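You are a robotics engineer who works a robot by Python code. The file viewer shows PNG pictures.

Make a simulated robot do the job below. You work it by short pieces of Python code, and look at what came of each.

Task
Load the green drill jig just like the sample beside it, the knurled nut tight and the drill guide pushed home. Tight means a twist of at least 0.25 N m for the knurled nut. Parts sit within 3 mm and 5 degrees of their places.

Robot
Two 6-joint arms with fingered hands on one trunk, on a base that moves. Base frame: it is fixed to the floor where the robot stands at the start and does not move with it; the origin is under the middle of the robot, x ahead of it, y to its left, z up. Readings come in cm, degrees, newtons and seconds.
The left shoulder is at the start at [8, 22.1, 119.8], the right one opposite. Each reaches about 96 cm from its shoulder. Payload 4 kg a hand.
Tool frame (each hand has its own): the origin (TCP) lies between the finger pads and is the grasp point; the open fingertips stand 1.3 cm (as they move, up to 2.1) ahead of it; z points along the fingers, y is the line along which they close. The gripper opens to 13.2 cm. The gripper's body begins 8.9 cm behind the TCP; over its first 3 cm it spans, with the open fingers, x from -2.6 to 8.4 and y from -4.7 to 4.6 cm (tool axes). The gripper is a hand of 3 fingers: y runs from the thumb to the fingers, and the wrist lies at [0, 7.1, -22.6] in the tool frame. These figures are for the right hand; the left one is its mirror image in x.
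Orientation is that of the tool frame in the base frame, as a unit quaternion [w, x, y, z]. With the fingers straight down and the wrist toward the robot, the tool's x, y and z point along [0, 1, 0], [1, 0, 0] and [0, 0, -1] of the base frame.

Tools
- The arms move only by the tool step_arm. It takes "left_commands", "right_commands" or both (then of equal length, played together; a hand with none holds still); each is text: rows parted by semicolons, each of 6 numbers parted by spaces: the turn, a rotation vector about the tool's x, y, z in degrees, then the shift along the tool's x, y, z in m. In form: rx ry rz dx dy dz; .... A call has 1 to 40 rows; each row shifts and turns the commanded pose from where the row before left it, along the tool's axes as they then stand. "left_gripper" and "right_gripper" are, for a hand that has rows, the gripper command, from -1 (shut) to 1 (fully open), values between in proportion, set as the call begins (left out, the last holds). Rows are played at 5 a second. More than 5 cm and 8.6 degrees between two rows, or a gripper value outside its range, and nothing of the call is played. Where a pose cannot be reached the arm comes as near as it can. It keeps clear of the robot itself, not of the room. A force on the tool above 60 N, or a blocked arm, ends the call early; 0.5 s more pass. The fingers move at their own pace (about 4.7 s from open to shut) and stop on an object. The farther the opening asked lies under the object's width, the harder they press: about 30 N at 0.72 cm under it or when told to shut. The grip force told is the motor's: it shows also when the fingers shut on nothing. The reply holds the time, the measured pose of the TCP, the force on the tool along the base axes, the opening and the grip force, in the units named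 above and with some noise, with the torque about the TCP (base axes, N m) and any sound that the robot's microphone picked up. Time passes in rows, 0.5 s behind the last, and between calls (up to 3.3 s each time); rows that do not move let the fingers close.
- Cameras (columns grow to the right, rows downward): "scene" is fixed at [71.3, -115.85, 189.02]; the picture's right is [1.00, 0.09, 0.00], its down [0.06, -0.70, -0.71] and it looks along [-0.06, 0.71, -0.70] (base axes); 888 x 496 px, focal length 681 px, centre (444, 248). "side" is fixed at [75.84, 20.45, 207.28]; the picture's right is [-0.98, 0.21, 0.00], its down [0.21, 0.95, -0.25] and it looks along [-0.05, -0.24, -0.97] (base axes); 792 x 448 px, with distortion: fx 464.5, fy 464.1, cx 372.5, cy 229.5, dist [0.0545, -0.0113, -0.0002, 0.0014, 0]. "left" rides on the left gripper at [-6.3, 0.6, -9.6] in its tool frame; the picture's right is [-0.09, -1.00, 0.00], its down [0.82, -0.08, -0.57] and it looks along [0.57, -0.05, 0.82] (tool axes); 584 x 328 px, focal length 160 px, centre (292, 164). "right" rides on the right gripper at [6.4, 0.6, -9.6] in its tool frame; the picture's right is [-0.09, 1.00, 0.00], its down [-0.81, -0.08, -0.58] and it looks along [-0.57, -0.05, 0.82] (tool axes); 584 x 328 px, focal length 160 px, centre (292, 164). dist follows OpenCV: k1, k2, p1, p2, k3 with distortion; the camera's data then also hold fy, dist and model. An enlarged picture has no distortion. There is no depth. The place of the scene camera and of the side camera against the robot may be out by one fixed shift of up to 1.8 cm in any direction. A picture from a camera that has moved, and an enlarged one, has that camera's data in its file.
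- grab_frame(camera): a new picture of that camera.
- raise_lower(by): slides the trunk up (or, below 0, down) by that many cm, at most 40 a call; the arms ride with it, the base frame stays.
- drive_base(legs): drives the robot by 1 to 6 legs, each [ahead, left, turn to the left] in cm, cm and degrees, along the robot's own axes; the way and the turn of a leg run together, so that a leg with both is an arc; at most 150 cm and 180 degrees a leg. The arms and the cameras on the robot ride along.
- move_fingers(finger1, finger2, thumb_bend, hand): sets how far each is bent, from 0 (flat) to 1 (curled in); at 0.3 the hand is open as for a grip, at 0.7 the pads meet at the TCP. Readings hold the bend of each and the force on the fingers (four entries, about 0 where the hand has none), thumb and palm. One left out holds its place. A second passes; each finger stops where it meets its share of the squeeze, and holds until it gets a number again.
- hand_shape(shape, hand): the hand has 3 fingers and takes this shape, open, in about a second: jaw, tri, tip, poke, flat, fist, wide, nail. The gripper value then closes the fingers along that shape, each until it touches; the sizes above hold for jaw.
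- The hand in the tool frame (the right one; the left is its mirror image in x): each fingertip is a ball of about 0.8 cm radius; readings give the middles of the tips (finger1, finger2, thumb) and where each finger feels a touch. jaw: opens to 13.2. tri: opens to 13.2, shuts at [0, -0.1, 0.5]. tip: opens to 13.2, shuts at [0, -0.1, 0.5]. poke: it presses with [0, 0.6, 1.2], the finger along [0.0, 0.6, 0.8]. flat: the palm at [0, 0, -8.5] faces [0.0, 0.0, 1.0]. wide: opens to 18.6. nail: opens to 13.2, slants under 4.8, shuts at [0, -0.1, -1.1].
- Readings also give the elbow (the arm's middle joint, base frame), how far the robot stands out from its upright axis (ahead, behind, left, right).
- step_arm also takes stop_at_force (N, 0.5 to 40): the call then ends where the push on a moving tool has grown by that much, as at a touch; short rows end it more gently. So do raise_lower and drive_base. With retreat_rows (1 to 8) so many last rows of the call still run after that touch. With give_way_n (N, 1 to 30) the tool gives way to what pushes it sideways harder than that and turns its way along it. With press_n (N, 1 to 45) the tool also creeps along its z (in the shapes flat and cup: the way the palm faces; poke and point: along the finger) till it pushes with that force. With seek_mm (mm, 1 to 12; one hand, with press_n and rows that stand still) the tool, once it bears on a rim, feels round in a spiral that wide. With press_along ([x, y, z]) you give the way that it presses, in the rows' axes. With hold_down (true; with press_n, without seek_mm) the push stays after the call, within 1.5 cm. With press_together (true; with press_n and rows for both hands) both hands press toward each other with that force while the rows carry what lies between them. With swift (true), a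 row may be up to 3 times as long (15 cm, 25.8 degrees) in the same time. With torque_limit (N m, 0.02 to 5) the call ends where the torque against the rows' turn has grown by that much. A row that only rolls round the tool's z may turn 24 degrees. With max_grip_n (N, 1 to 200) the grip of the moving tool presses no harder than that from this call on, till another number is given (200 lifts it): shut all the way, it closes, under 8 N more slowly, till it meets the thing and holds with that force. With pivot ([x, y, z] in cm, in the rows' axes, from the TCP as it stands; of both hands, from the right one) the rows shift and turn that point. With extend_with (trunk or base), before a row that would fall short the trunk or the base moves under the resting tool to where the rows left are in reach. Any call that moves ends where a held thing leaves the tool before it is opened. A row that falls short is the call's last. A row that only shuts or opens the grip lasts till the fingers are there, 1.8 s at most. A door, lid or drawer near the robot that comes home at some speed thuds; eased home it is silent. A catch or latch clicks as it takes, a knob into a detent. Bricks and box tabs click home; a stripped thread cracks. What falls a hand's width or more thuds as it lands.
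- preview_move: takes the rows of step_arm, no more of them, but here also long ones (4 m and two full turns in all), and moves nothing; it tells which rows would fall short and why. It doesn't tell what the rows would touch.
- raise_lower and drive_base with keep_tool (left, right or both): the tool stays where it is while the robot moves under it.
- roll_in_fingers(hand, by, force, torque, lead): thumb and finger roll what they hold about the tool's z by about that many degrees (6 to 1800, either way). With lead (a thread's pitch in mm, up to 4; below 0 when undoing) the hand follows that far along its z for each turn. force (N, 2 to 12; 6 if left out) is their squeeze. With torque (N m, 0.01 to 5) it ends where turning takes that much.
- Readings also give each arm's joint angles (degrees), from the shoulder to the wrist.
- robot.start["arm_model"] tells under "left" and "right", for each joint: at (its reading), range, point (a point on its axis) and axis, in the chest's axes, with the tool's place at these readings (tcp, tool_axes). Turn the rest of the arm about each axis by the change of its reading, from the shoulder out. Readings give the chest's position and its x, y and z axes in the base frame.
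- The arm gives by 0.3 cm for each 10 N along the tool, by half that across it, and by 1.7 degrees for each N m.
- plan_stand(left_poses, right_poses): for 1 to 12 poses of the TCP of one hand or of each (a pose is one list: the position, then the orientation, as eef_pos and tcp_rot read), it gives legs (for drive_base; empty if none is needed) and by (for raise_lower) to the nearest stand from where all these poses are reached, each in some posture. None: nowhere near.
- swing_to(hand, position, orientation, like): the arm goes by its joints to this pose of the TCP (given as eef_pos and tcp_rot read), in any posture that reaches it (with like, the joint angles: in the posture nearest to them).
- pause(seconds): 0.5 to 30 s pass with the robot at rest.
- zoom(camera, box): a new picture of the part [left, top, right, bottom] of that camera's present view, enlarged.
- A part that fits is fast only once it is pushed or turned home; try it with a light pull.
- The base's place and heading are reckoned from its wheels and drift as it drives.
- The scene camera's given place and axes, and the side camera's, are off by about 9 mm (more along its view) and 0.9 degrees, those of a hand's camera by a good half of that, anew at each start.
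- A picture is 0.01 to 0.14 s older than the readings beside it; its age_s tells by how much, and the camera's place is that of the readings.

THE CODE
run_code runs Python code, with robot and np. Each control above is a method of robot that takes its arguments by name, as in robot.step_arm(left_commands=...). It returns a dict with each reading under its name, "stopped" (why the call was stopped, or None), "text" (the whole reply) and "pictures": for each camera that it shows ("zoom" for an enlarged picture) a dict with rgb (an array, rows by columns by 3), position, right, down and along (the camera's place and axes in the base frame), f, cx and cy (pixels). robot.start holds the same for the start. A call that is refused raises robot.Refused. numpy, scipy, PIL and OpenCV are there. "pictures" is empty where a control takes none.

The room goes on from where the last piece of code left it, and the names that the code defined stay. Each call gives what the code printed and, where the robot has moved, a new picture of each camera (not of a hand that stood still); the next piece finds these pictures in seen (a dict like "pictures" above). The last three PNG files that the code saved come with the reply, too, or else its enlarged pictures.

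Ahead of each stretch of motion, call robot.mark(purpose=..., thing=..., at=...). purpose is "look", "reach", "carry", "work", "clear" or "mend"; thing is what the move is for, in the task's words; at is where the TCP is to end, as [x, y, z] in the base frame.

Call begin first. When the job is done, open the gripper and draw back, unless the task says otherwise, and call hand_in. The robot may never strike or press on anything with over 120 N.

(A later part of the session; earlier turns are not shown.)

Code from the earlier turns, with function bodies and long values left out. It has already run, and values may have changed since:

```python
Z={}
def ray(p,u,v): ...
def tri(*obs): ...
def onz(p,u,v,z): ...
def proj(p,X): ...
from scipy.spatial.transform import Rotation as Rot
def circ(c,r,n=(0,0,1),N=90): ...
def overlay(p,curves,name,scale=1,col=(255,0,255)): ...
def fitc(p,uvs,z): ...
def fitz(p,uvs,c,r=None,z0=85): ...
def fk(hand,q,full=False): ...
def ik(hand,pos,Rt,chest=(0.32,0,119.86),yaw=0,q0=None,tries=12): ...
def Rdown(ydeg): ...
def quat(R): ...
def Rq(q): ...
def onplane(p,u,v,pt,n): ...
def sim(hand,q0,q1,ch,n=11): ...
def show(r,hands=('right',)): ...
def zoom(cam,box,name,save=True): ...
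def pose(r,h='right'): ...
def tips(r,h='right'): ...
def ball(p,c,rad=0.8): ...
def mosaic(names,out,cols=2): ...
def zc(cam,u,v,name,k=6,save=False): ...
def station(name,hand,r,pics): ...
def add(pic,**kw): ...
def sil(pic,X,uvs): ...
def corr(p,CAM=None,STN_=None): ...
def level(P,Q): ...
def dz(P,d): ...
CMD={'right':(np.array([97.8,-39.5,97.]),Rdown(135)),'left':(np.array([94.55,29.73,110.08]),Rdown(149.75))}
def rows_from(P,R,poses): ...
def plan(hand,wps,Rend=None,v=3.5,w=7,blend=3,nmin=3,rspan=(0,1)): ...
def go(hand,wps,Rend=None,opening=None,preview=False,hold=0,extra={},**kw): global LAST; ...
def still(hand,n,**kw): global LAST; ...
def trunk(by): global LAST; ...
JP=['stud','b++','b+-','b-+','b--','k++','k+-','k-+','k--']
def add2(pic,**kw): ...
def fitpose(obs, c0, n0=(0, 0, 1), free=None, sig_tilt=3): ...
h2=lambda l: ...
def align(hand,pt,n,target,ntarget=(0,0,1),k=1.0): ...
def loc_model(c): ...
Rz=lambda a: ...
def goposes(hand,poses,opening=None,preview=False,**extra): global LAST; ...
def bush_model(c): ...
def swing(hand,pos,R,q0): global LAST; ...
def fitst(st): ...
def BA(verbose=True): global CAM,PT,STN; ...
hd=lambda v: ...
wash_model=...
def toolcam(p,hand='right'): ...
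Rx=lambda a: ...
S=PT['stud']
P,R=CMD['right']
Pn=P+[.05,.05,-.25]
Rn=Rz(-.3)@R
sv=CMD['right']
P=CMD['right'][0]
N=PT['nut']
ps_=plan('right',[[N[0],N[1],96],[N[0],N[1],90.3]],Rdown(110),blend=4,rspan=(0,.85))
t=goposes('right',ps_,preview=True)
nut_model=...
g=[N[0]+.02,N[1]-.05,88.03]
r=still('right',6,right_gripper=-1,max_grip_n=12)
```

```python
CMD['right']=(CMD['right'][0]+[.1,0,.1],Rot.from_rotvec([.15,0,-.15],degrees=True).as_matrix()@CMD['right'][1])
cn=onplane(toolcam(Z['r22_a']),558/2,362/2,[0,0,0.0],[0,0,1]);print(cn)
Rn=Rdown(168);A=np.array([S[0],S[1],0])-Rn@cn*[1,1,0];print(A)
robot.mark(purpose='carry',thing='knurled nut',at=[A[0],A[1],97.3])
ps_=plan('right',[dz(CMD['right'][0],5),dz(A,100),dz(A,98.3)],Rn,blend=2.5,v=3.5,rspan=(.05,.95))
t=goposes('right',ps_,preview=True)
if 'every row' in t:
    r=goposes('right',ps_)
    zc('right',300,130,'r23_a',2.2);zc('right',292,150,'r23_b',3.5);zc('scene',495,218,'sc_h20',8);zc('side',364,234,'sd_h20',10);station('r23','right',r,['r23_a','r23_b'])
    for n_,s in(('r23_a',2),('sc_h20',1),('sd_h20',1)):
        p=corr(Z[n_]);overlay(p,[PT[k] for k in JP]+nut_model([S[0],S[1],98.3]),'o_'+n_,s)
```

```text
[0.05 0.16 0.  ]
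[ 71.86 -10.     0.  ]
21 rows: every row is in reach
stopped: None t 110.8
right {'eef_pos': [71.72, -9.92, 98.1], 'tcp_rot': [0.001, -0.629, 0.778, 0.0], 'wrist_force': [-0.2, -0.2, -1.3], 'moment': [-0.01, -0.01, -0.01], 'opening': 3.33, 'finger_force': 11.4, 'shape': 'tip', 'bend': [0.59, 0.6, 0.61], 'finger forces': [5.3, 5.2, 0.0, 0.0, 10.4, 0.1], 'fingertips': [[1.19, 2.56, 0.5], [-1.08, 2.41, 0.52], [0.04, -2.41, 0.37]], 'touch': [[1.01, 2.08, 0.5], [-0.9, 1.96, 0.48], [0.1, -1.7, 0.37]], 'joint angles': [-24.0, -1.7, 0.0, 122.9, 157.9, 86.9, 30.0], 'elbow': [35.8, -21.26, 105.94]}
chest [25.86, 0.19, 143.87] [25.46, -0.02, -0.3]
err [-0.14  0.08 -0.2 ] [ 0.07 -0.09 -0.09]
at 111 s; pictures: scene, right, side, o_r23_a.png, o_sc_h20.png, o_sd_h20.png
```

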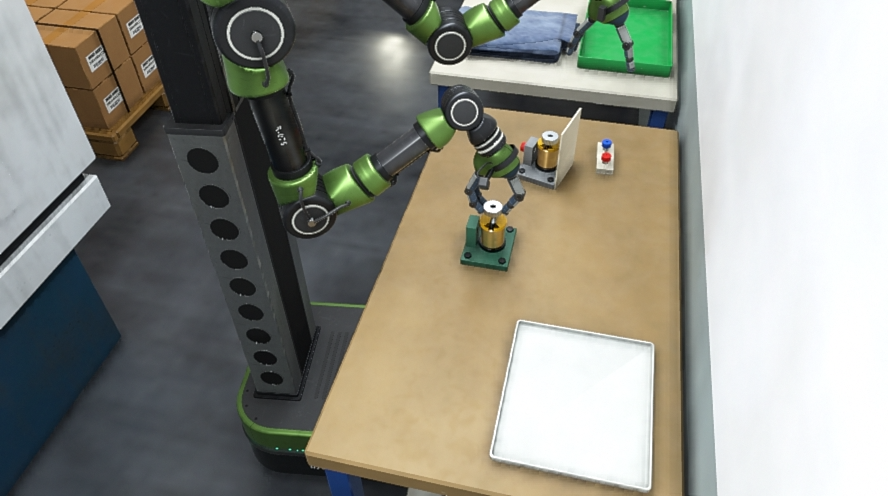

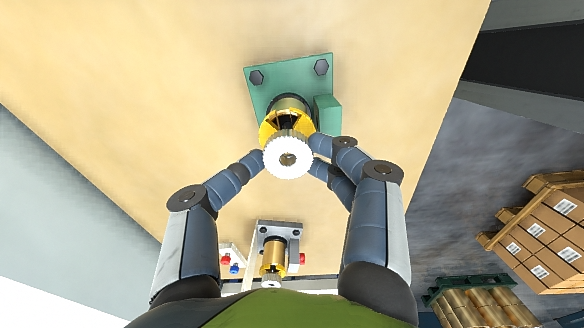

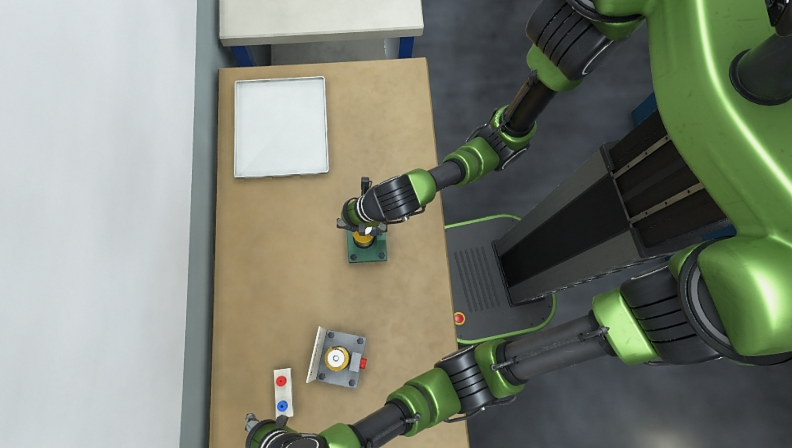

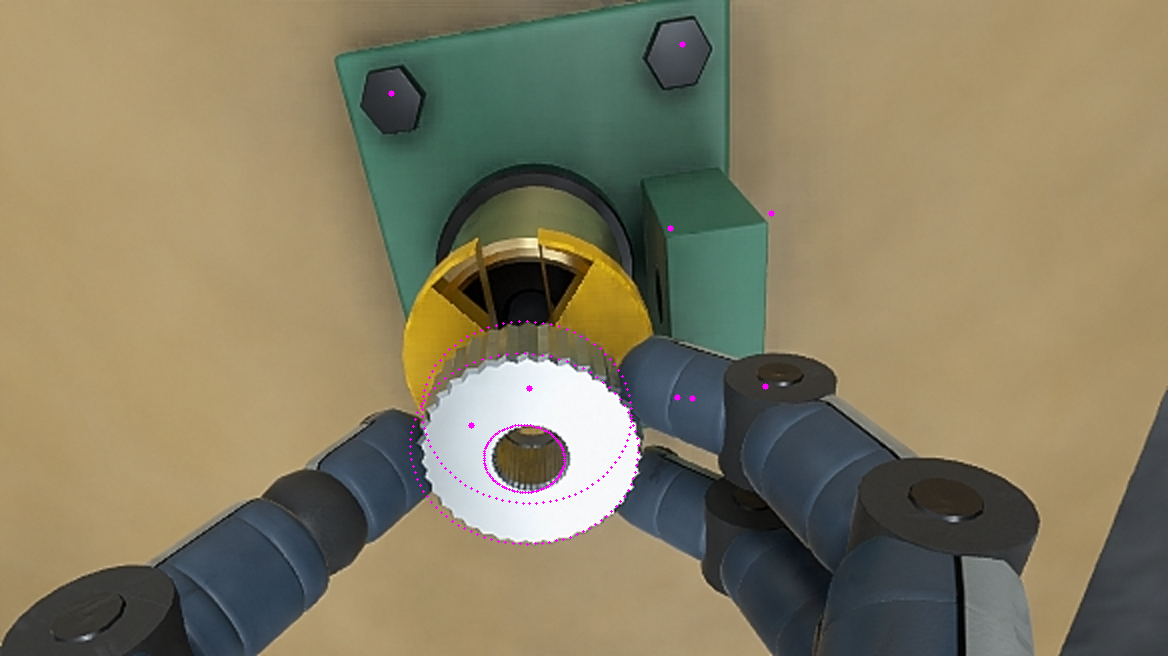

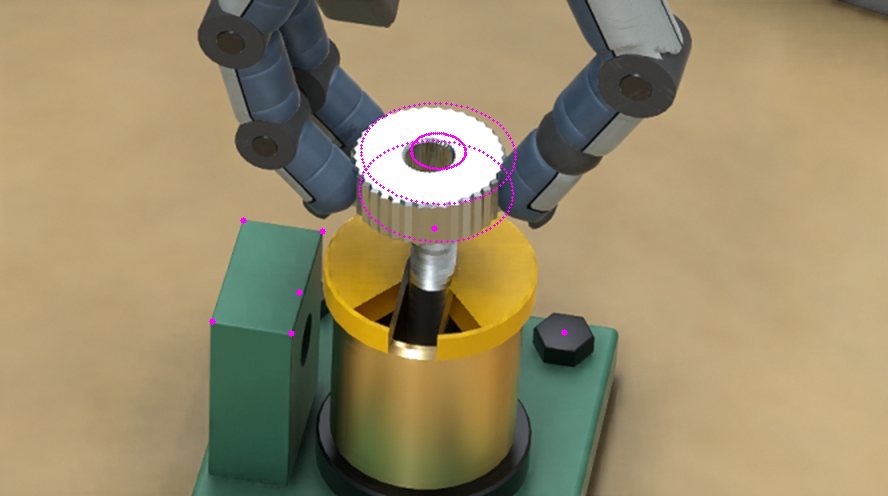

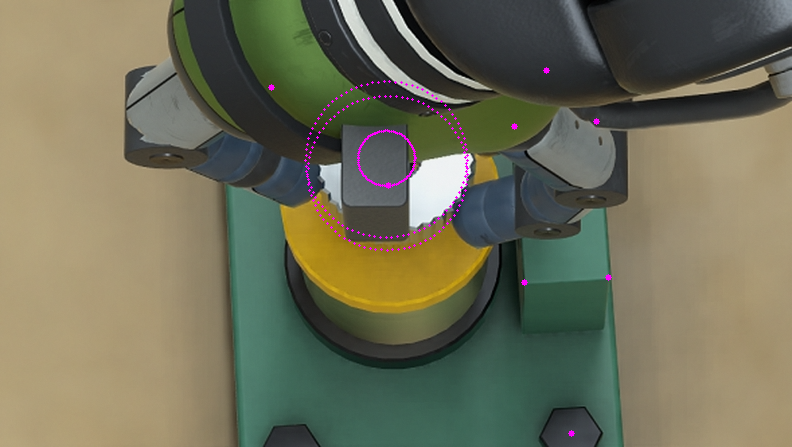

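```python
add2('r23_a',bPM=(391,101),bMM=(679,52),kMM=(767,222),kPM=(667,235),held2=(531,458));add('sc_h20',held2=(429,154.5))
add('sd_h18',stud=(388,168.5),bPM=(271,67),bMM=(546,50),bMP=(571,413),kPP=(523,263),kMP=(608,259),kMM=(598,102),kPM=(514,107))
add('sc_h17',stud=(436.5,210.5))
BA(['stud','held2','holeout','holein','red']);S=PT['stud']
c=PT['held2']
overlay(corr(Z['r23_b']),nut_model(c),'o1',2);overlay(corr(Z['sc_h20']),nut_model(c),'o2',1);overlay(corr(Z['sd_h20']),nut_model(c),'o3',1)
```

```text
cost 48.229732435469316 536 [('left', array([ 0.7,  0.7, -0.4, -1.3, -0. , -2.1]))] {'scene': array([ 0.3 ,  0.58, -0.2 , -0.03, -0.92,  0.72]), 'side': array([-0.43,  0.04,  0.15, -0.32, -1.12, -0.1 ]), 'left': array([ 0.28,  0.28, -0.17, -0.67, -0.01, -1.03]), 'right': array([ 0.44,  0.15, -0.54,  0.46,  0.55, -0.71])}
stud [71.7  -9.96 95.64]
held2 [ 71.46 -10.08  98.26]
holeout [66.3  -9.15 91.08]
holein [68.44 -9.43 91.05]
red [98.42 20.88 89.91]
at 111 s; pictures: o1.png, o2.png, o3.png
```

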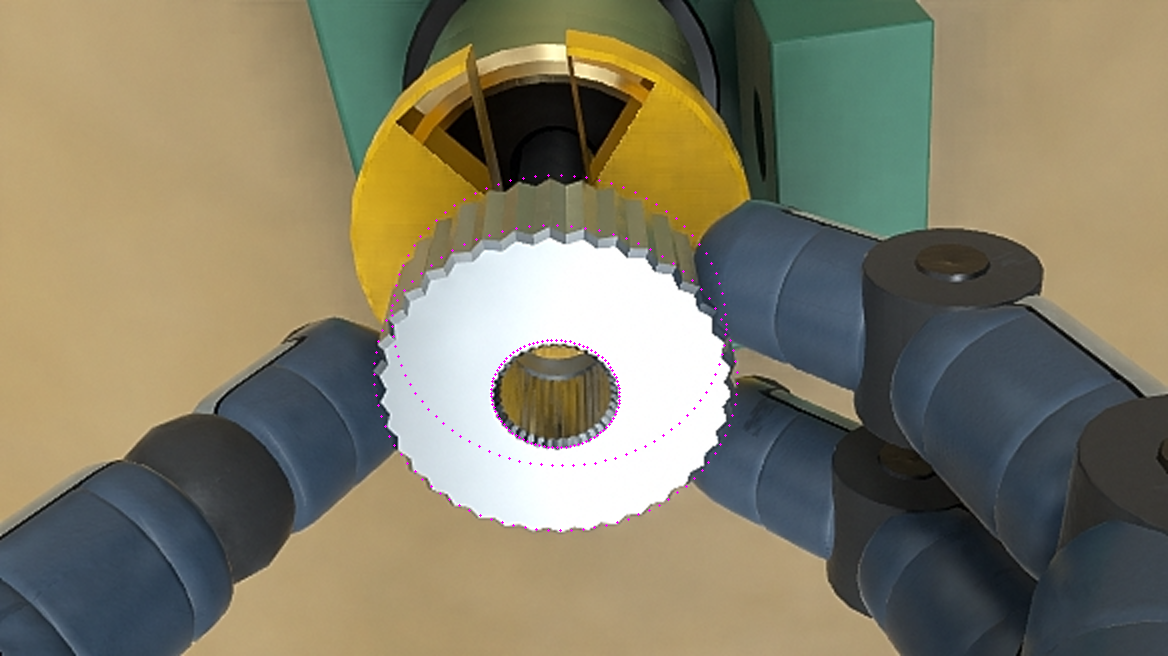

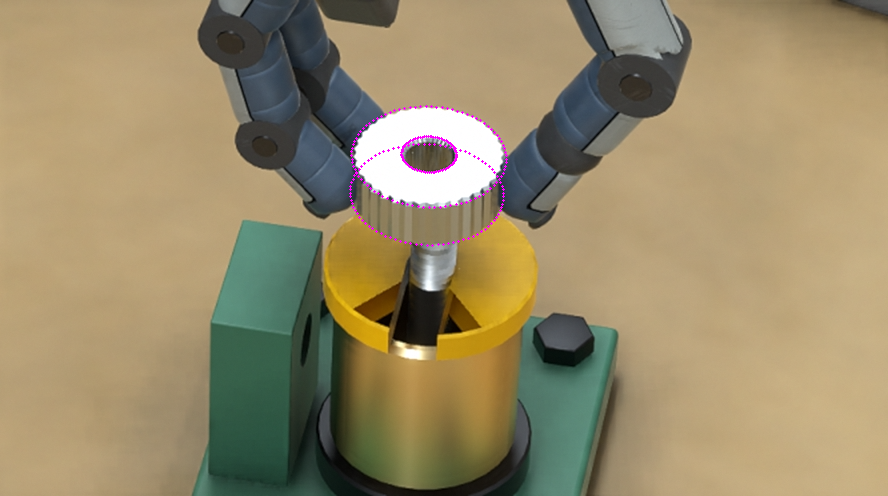

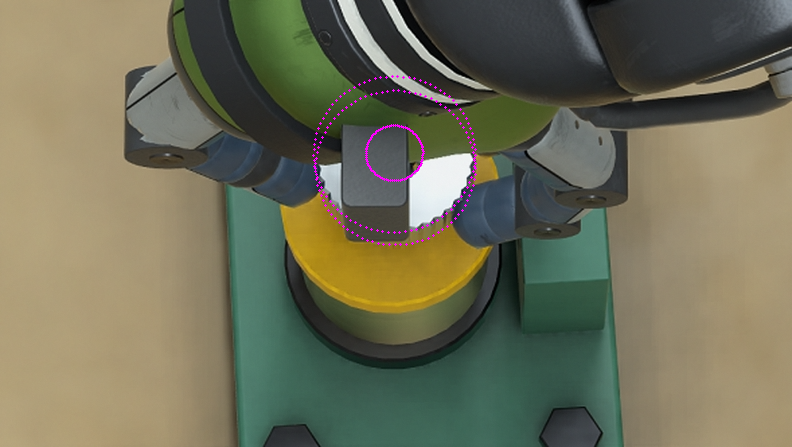

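```python
P,R=CMD['right'];Pn=P+[.24,.12,-.3]
ps_=plan('right',[Pn],nmin=3);sv=CMD['right'];CMD['right']=ps_[-1];ps_+=plan('right',[dz(Pn,-1.7)],nmin=11);CMD['right']=sv
r=goposes('right',ps_,stop_at_force=4)
def nutlook(tag,r,hand=True):
    zc('scene',495,220,'sc_'+tag,9)
    if hand: zc('right',295,140,'r_'+tag,2.6);station('r'+tag,'right',r,['r_'+tag]);overlay(Z['r_'+tag],[],'o1',2)
    overlay(corr(Z['sc_'+tag]),[np.array([S[0],S[1],z]) for z in (96,97,98)],'o2',1)
    print([l for l in r['text'].split('\n') if not l.startswith(('left_','right_','chest','stands','robot x','trunk'))])
nutlook('n1',r)
```

```text
stopped: stopped in row 12 (right hand): the force on the tool changed by as much as was asked; the commanded pose now lies on the row's line, as far along as the tool got t 113.8
right {'eef_pos': [72.03, -9.76, 96.85], 'tcp_rot': [0.001, -0.629, 0.778, -0.001], 'wrist_force': [-1.0, 2.1, -0.4], 'moment': [-0.02, 0.04, -0.04], 'opening': 3.37, 'finger_force': 11.8, 'shape': 'tip', 'bend': [0.6, 0.61, 0.61], 'finger forces': [6.4, 6.2, 0.1, 0.0, 11.1, 0.0], 'fingertips': [[1.2, 2.51, 0.28], [-1.15, 2.27, 0.4], [0.04, -2.41, 0.37]], 'touch': [[1.11, 2.02, 0.39], [-0.95, 1.89, 0.33], [0.09, -1.78, 0.43]], 'joint angles': [-23.9, -2.1, 0.0, 121.1, 157.9, 84.9, 30.8], 'elbow': [35.7, -21.31, 106.11]}
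chest [25.84, 0.24, 143.87] [25.46, -0.02, -0.3]
err [-0.07  0.12  0.55] [-0.02 -0.16 -0.09]
['time: 113.8', "right joints allow a turn about the tool's z of: [50.0, -10.0]", "stopped in row 12 (right hand): the force on the tool changed by as much as was asked; the commanded pose now lies on the row's line, as far along as the tool got"]
at 114 s; pictures: scene, right, side, o1.png, o2.png
```

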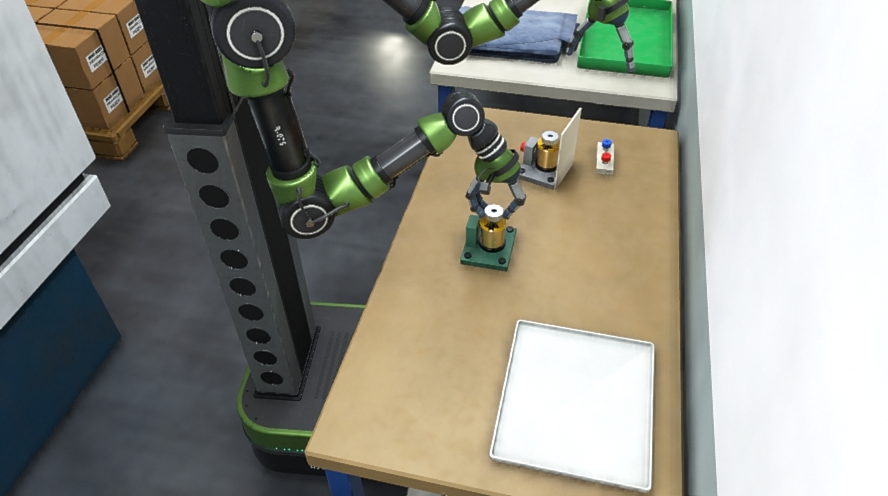

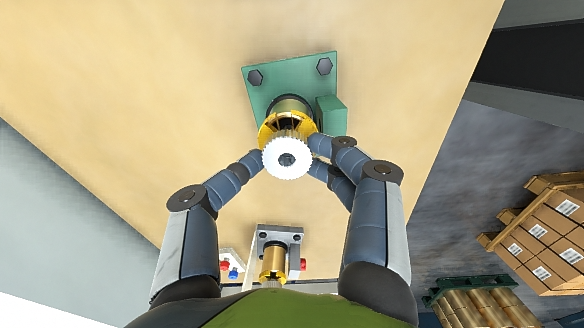

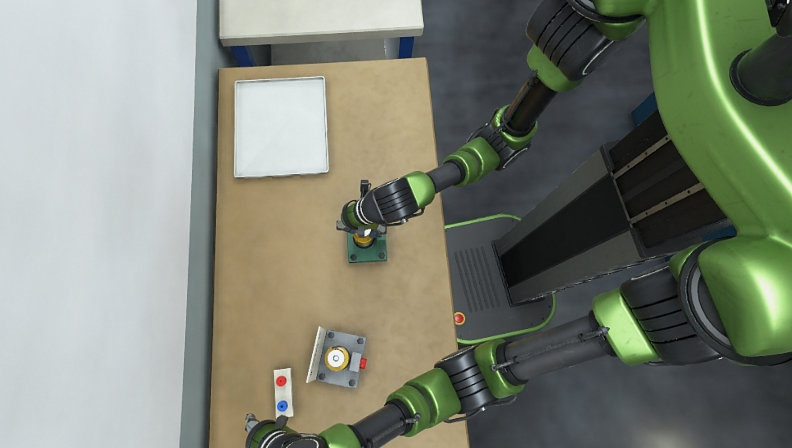

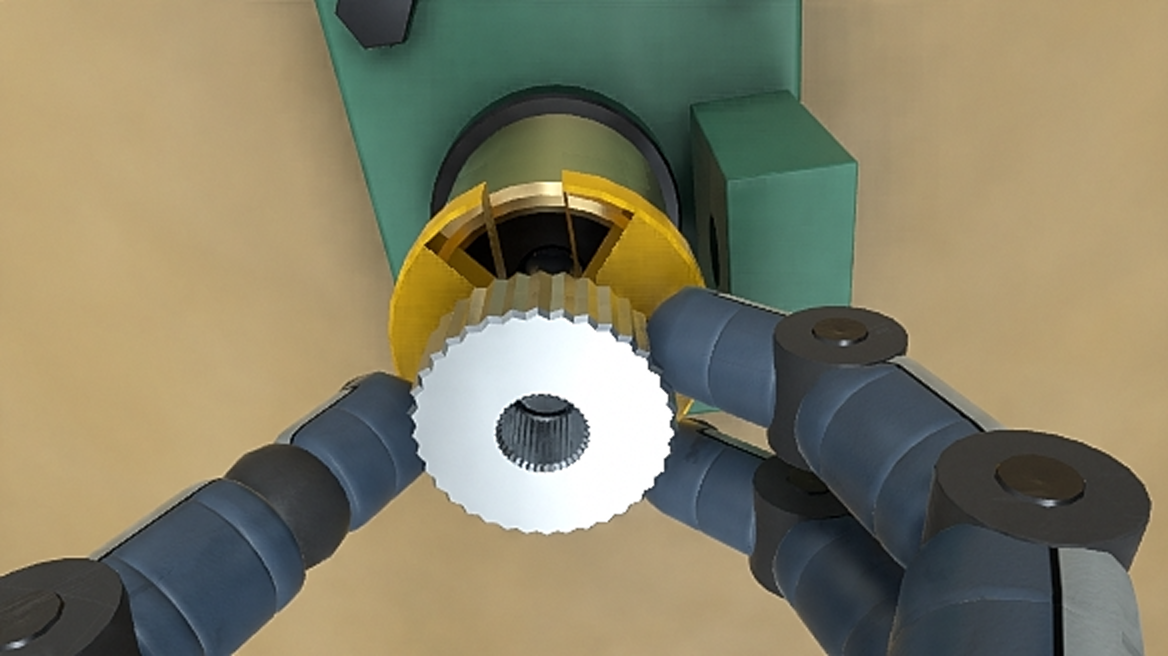

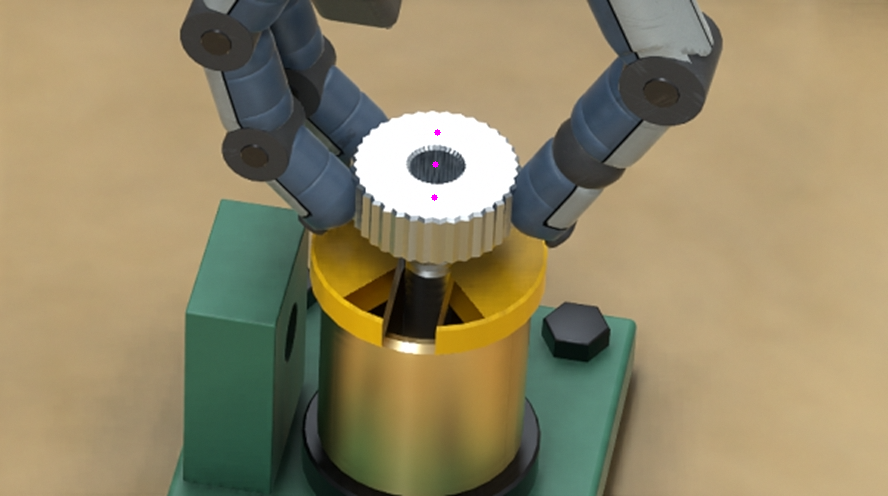

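```python
robot.mark(purpose='work',thing='knurled nut',at=[S[0],S[1],96.25])
r=robot.roll_in_fingers(hand='right',by=360,force=8,torque=0.35,lead=1.75);LAST=r;show(r);nutlook('n2',r)
```

```text
stopped: the arm has no room for the strokes t 116.5
right {'eef_pos': [72.1, -9.86, 96.85], 'tcp_rot': [0.0, -0.407, 0.913, -0.002], 'wrist_force': [0.4, -1.5, -1.2], 'moment': [0.04, 0.05, 0.04], 'opening': 3.22, 'finger_force': 7.9, 'shape': 'tip', 'bend': [0.59, 0.61, 0.61], 'finger forces': [4.1, 3.4, 0.1, 0.0, 8.0, 0.0], 'fingertips': [[1.2, 2.59, 0.48], [-1.23, 2.29, 0.52], [0.04, -2.41, 0.37]], 'touch': [[1.0, 1.99, 0.53], [-0.99, 1.87, 0.47], [0.06, -1.81, 0.37]], 'joint angles': [-27.6, 2.2, 0.0, 116.4, 142.2, 99.4, 56.3], 'elbow': [38.22, -19.64, 106.3]}
chest [25.89, 0.18, 143.87] [25.46, -0.02, -0.3]
['time: 116.5', 'fingers rolled: 30.0', 'strokes: 1', 'stopped: the arm has no room for the strokes']
at 116 s; pictures: scene, right, side, o1.png, o2.png
```

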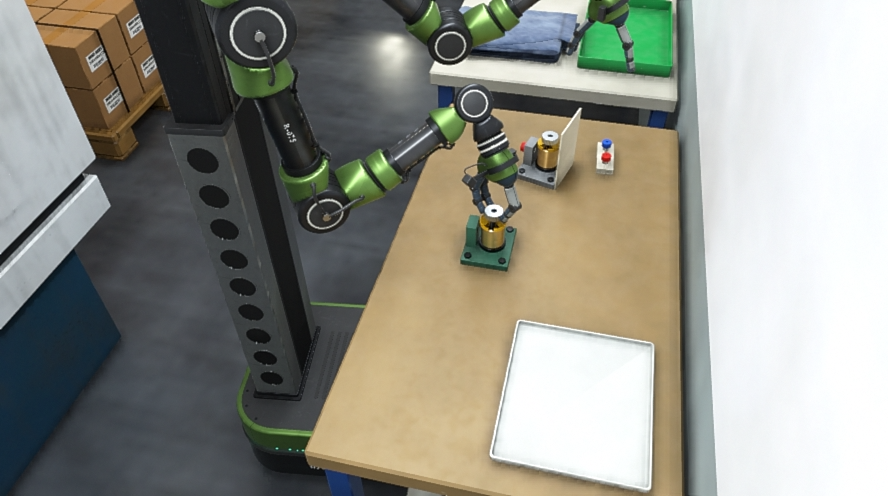

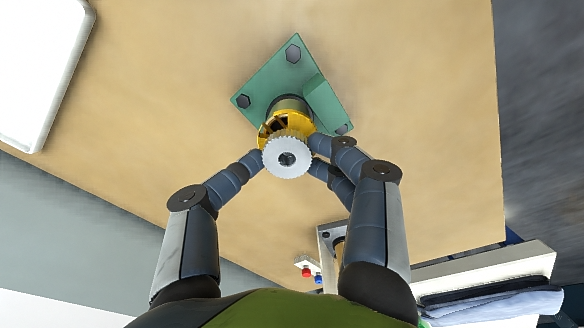

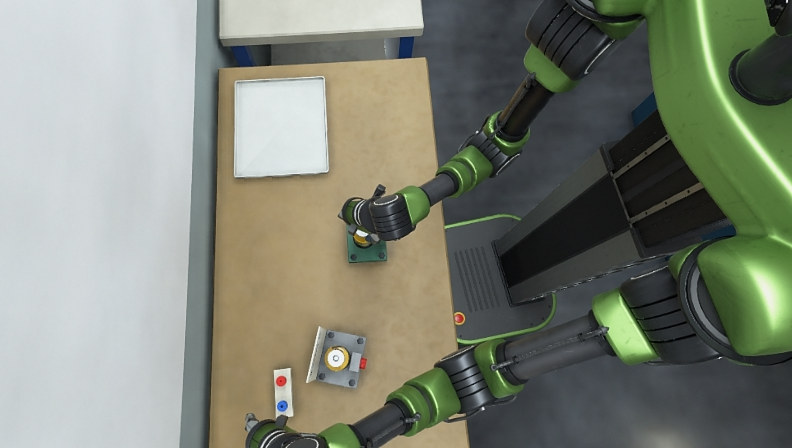

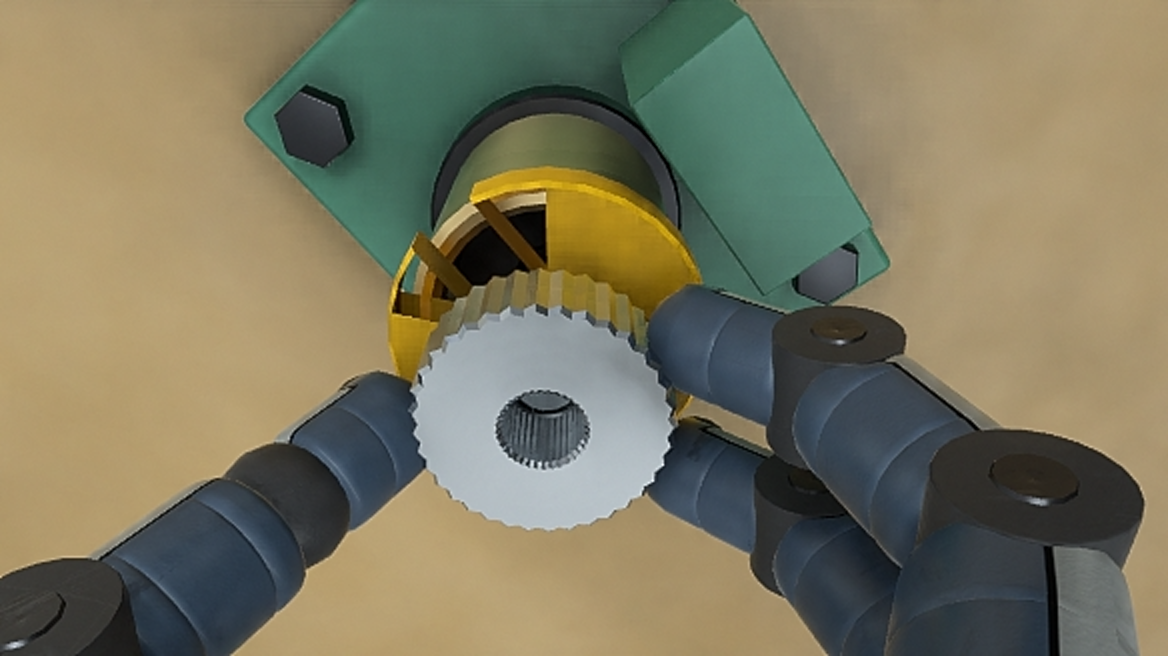

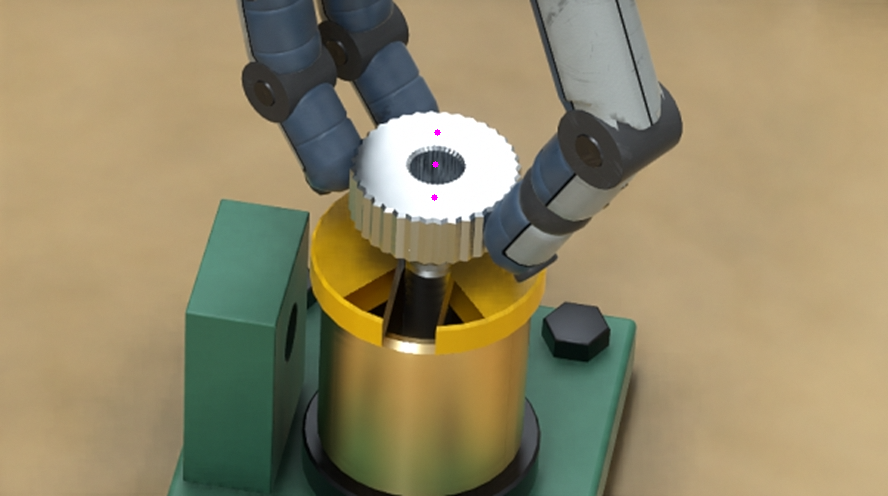

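```python
for zc_ in (152,155,158):
    for yd in (80,85,90,95,165,170,175):
        s=ik('right',(S[0],S[1],96.7),Rdown(yd),(25.9,0.1,zc_),-0.3,q0=[-27,5,0,98,145,90,70])
        print(zc_,yd,s[0].round(0).tolist() if s else None)
print(r['trunk travel left (down, up)'])
```

```text
152 80 None
152 85 None
152 90 None
152 95 [-27.0, 6.0, 0.0, 97.0, 139.0, 114.0, 98.0]
152 165 [-24.0, -5.0, 0.0, 110.0, 155.0, 73.0, 40.0]
152 170 [-23.0, -6.0, 0.0, 110.0, 158.0, 71.0, 34.0]
152 175 [-23.0, -6.0, 0.0, 111.0, 162.0, 69.0, 28.0]
155 80 None
155 85 None
155 90 [-27.0, 7.0, 0.0, 91.0, 141.0, 113.0, 106.0]
155 95 [-27.0, 6.0, 0.0, 92.0, 141.0, 110.0, 102.0]
155 165 [-24.0, -6.0, 0.0, 105.0, 154.0, 69.0, 42.0]
155 170 [-23.0, -6.0, 0.0, 106.0, 157.0, 66.0, 36.0]
155 175 [-23.0, -7.0, 0.0, 106.0, 161.0, 64.0, 30.0]
158 80 [-26.0, 9.0, 0.0, 84.0, 145.0, 114.0, 117.0]
158 85 [-27.0, 8.0, 0.0, 85.0, 144.0, 112.0, 113.0]
158 90 [-27.0, 7.0, 0.0, 86.0, 143.0, 109.0, 109.0]
158 95 [-27.0, 6.0, 0.0, 87.0, 142.0, 106.0, 105.0]
158 165 [-24.0, -6.0, 0.0, 100.0, 153.0, 64.0, 44.0]
158 170 [-23.0, -7.0, 0.0, 101.0, 156.0, 62.0, 38.0]
158 175 [-23.0, -7.0, 0.0, 101.0, 160.0, 59.0, 32.0]
[-69.1, 14.9]
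at 116 s; pictures: none, as the robot has not moved
```

```python
CMD['right']=(np.array([72.0,-9.9,96.85]),Rdown(138))
robot.mark(purpose='work',thing='knurled nut',at=[S[0],S[1],96.85])
ps_=[CMD['right']]*2+plan('right',[[71.95,-9.87,96.85]],Rdown(171),w=8)
r=goposes('right',ps_,opening=4.7)
r=robot.raise_lower(by=14,keep_tool='right');LAST=r;show(r,('right','left'));nutlook('n3',r)
```

```text
stopped: None t 119.5
right {'eef_pos': [72.07, -9.82, 96.8], 'tcp_rot': [-0.001, -0.65, 0.76, 0.001], 'wrist_force': [0.8, -0.3, -0.2], 'moment': [0.01, 0.0, 0.01], 'opening': 4.67, 'finger_force': 0.1, 'shape': 'tip', 'bend': [0.56, 0.56, 0.56], 'finger forces': [0.0, 0.0, 0.0, 0.1, 0.1, 0.0], 'fingertips': [[1.25, 3.19, 0.48], [-1.22, 3.07, 0.41], [0.01, -3.29, 0.41]], 'joint angles': [-23.3, -2.3, 0.0, 121.4, 160.0, 84.0, 27.6], 'elbow': [35.58, -21.06, 105.97]}
chest [25.84, 0.2, 143.88] [25.46, -0.02, -0.3]
err [ 0.12  0.05 -0.05] [0.01 0.16 0.08]
stopped: None t 122.1
right {'eef_pos': [72.07, -9.87, 96.73], 'tcp_rot': [-0.001, -0.651, 0.759, 0.002], 'wrist_force': [-0.4, -0.2, -0.3], 'moment': [0.0, 0.03, 0.01], 'opening': 4.67, 'finger_force': 0.1, 'shape': 'tip', 'bend': [0.56, 0.56, 0.56], 'finger forces': [0.0, 0.0, 0.1, 0.0, 0.0, 0.0], 'fingertips': [[1.25, 3.19, 0.48], [-1.22, 3.07, 0.41], [0.01, -3.29, 0.41]], 'joint angles': [-23.3, -6.2, 0.0, 101.4, 157.4, 61.7, 36.7], 'elbow': [33.23, -22.32, 119.97]}
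left {'eef_pos': [94.69, 29.8, 124.95], 'tcp_rot': [-0.001, -0.498, 0.867, 0.001], 'wrist_force': [0.2, -0.9, 0.1], 'moment': [0.0, 0.0, 0.02], 'opening': 13.21, 'finger_force': 0.0, 'shape': 'jaw', 'bend': [0.3, 0.3, 0.3], 'finger forces': [0.0, 0.1, 0.1, 0.1, 0.0, 0.1], 'fingertips': [[-1.17, 7.37, 0.49], [1.16, 7.42, 0.49], [0.01, -7.43, 0.45]], 'joint angles': [11.8, 37.6, 0.0, 88.9, 25.3, -94.0, 147.5], 'elbow': [58.99, 27.35, 130.27]}
chest [25.95, 0.05, 157.74] [25.46, -0.02, -0.3]
['time: 122.1']
at 122 s; pictures: scene, right, left, side, o1.png, o2.png
```

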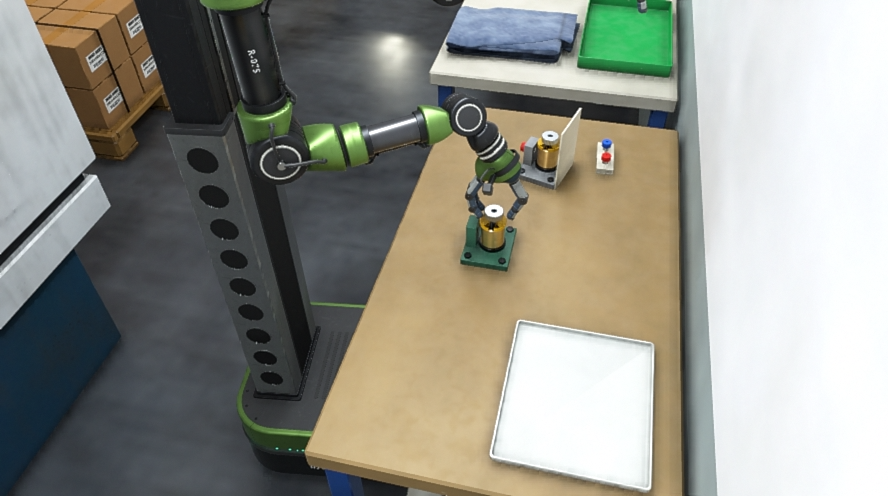

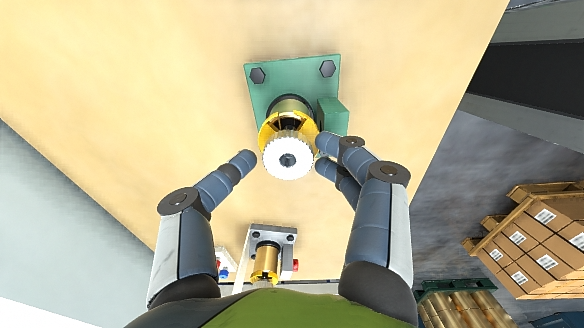

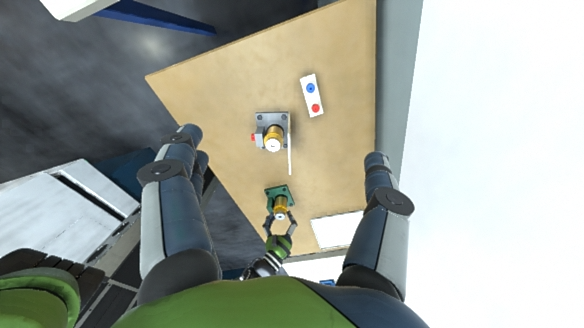

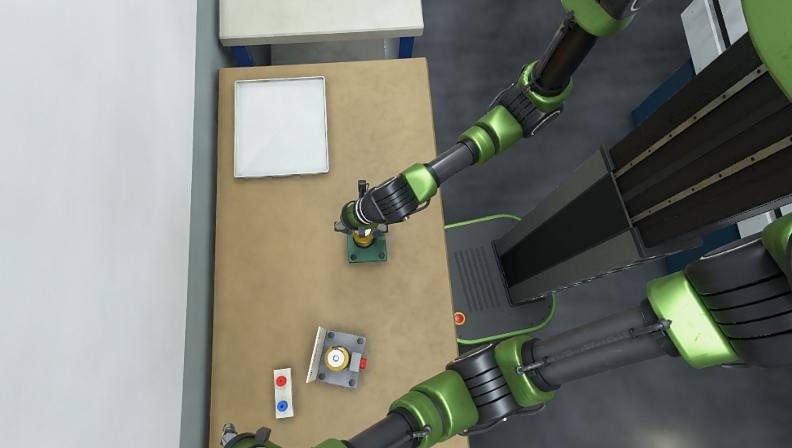

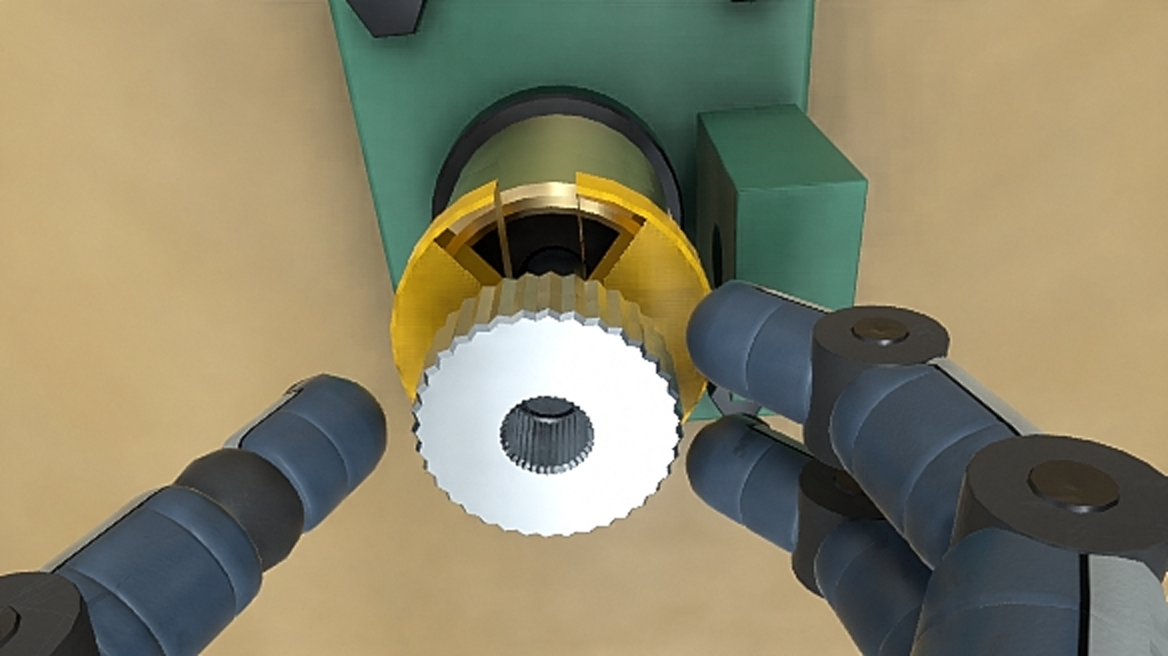

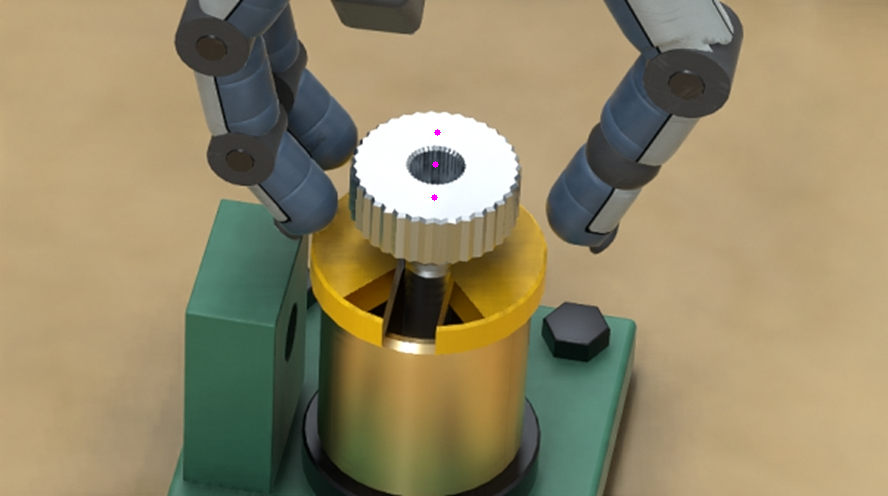

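```python
cn=onplane(toolcam(Z['r_n3']),547/2,434/2,[0,0,-0.15],[0,0,1]);print(cn,Rdown(171)@cn)
CMD['right']=(np.array([72.0,-9.87,96.8]),Rdown(171))
r=go('right',[[71.82,-9.95,96.8]],nmin=2)
r=robot.roll_in_fingers(hand='right',by=360,force=8,torque=0.35,lead=1.75);LAST=r;show(r);nutlook('n4',r)
```

```text
[ 0.13  0.19 -0.15] [-0.21 -0.1   0.15]
stopped: None t 123.0
right {'eef_pos': [71.91, -9.91, 96.7], 'tcp_rot': [-0.001, -0.651, 0.759, 0.001], 'wrist_force': [0.6, 0.0, -0.5], 'moment': [0.0, 0.0, -0.02], 'opening': 4.67, 'finger_force': 0.0, 'shape': 'tip', 'bend': [0.56, 0.56, 0.56], 'finger forces': [0.1, 0.0, 0.1, 0.0, 0.0, 0.0], 'fingertips': [[1.25, 3.19, 0.48], [-1.22, 3.07, 0.41], [0.01, -3.29, 0.41]], 'joint angles': [-23.3, -6.6, 0.0, 101.9, 157.4, 61.7, 36.7], 'elbow': [32.87, -22.36, 120.1]}
chest [25.96, 0.05, 157.74] [25.46, -0.02, -0.3]
err [ 0.09  0.04 -0.1 ] [0.01 0.16 0.24]
stopped: None t 159.1
right {'eef_pos': [71.73, -9.98, 96.55], 'tcp_rot': [0.005, -0.096, 0.995, 0.001], 'wrist_force': [-0.2, 0.2, -0.6], 'mean force': [0.04, 0.26, -0.22], 'moment': [0.03, 0.01, -0.01], 'opening': 4.36, 'finger_force': 0.1, 'shape': 'tip', 'bend': [0.57, 0.57, 0.57], 'finger forces': [0.0, 0.0, 0.1, 0.0, 0.0, 0.0], 'fingertips': [[1.25, 2.98, 0.49], [-1.17, 3.0, 0.67], [-0.01, -3.1, 0.39]], 'joint angles': [-27.8, 4.2, 0.0, 89.8, 140.6, 102.8, 100.7], 'elbow': [39.55, -19.08, 120.74]}
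chest [26.0, 0.07, 157.74] [25.46, -0.02, -0.3]
['time: 159.1', 'fingers rolled: 360.0', 'strokes: 6']
at 159 s; pictures: scene, right, side, o1.png, o2.png
```

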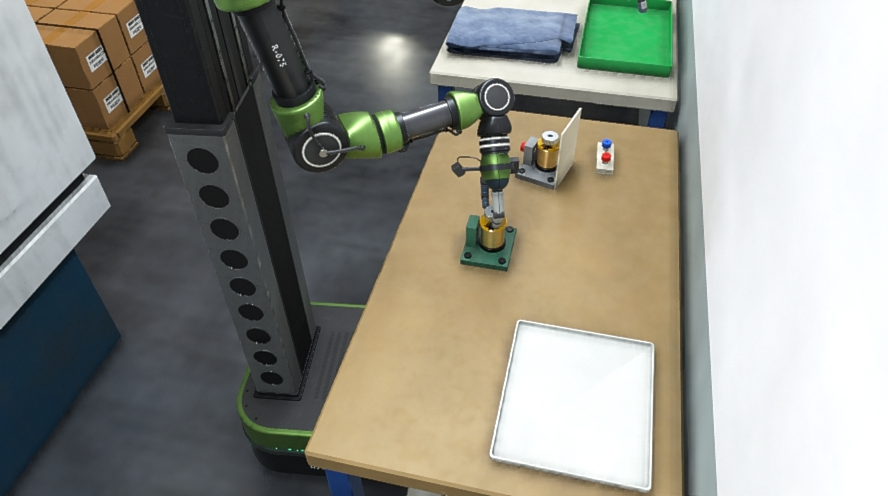

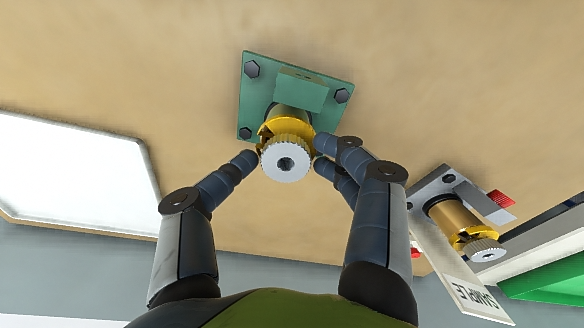

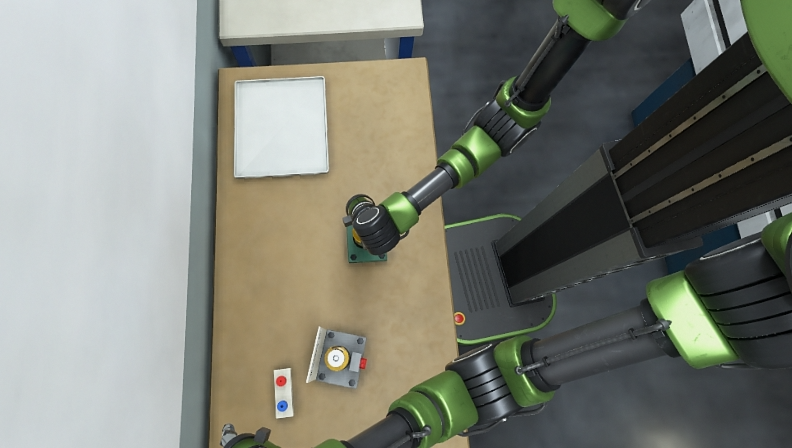

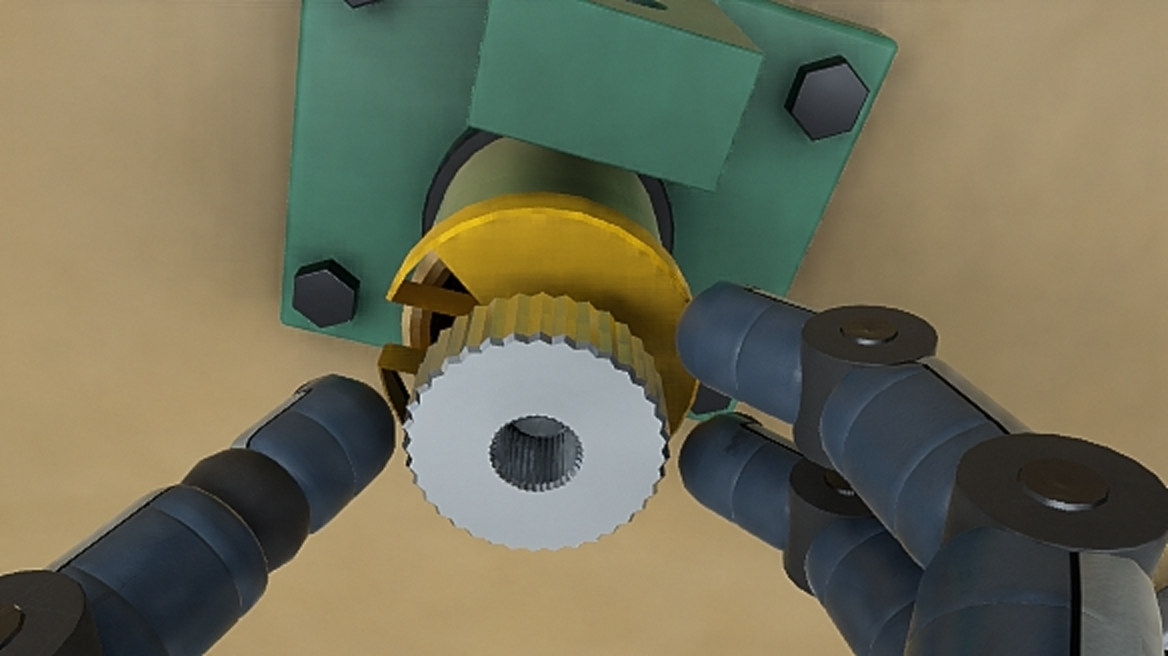

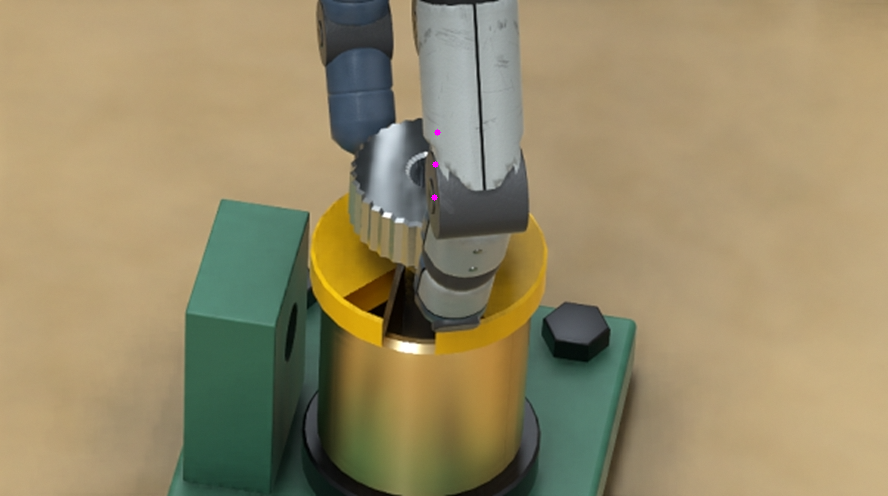

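```python
robot.mark(purpose='work',thing='knurled nut',at=[S[0],S[1],96.2])
r=robot.roll_in_fingers(hand='right',by=1120,force=8,torque=0.35,lead=1.3);LAST=r;show(r);nutlook('n5',r)
```

```text
stopped: None t 217.5
right {'eef_pos': [71.84, -9.92, 96.17], 'tcp_rot': [0.009, -0.098, 0.995, -0.004], 'wrist_force': [0.1, -0.2, 0.7], 'mean force': [0.06, -0.55, -0.12], 'moment': [-0.02, -0.03, -0.03], 'opening': 4.23, 'finger_force': 0.1, 'shape': 'tip', 'bend': [0.57, 0.57, 0.57], 'finger forces': [0.0, 0.1, 0.0, 0.1, 0.1, 0.0], 'fingertips': [[1.08, 3.02, 0.52], [-1.24, 2.89, 0.51], [-0.01, -3.1, 0.39]], 'joint angles': [-28.2, 4.4, 0.0, 88.7, 140.1, 102.4, 101.4], 'elbow': [39.16, -19.15, 120.73]}
chest [25.99, 0.08, 157.74] [25.46, -0.02, -0.3]
['time: 217.5', 'fingers rolled: 540.0', 'strokes: 9']
at 218 s; pictures: scene, right, side, o1.png, o2.png
```

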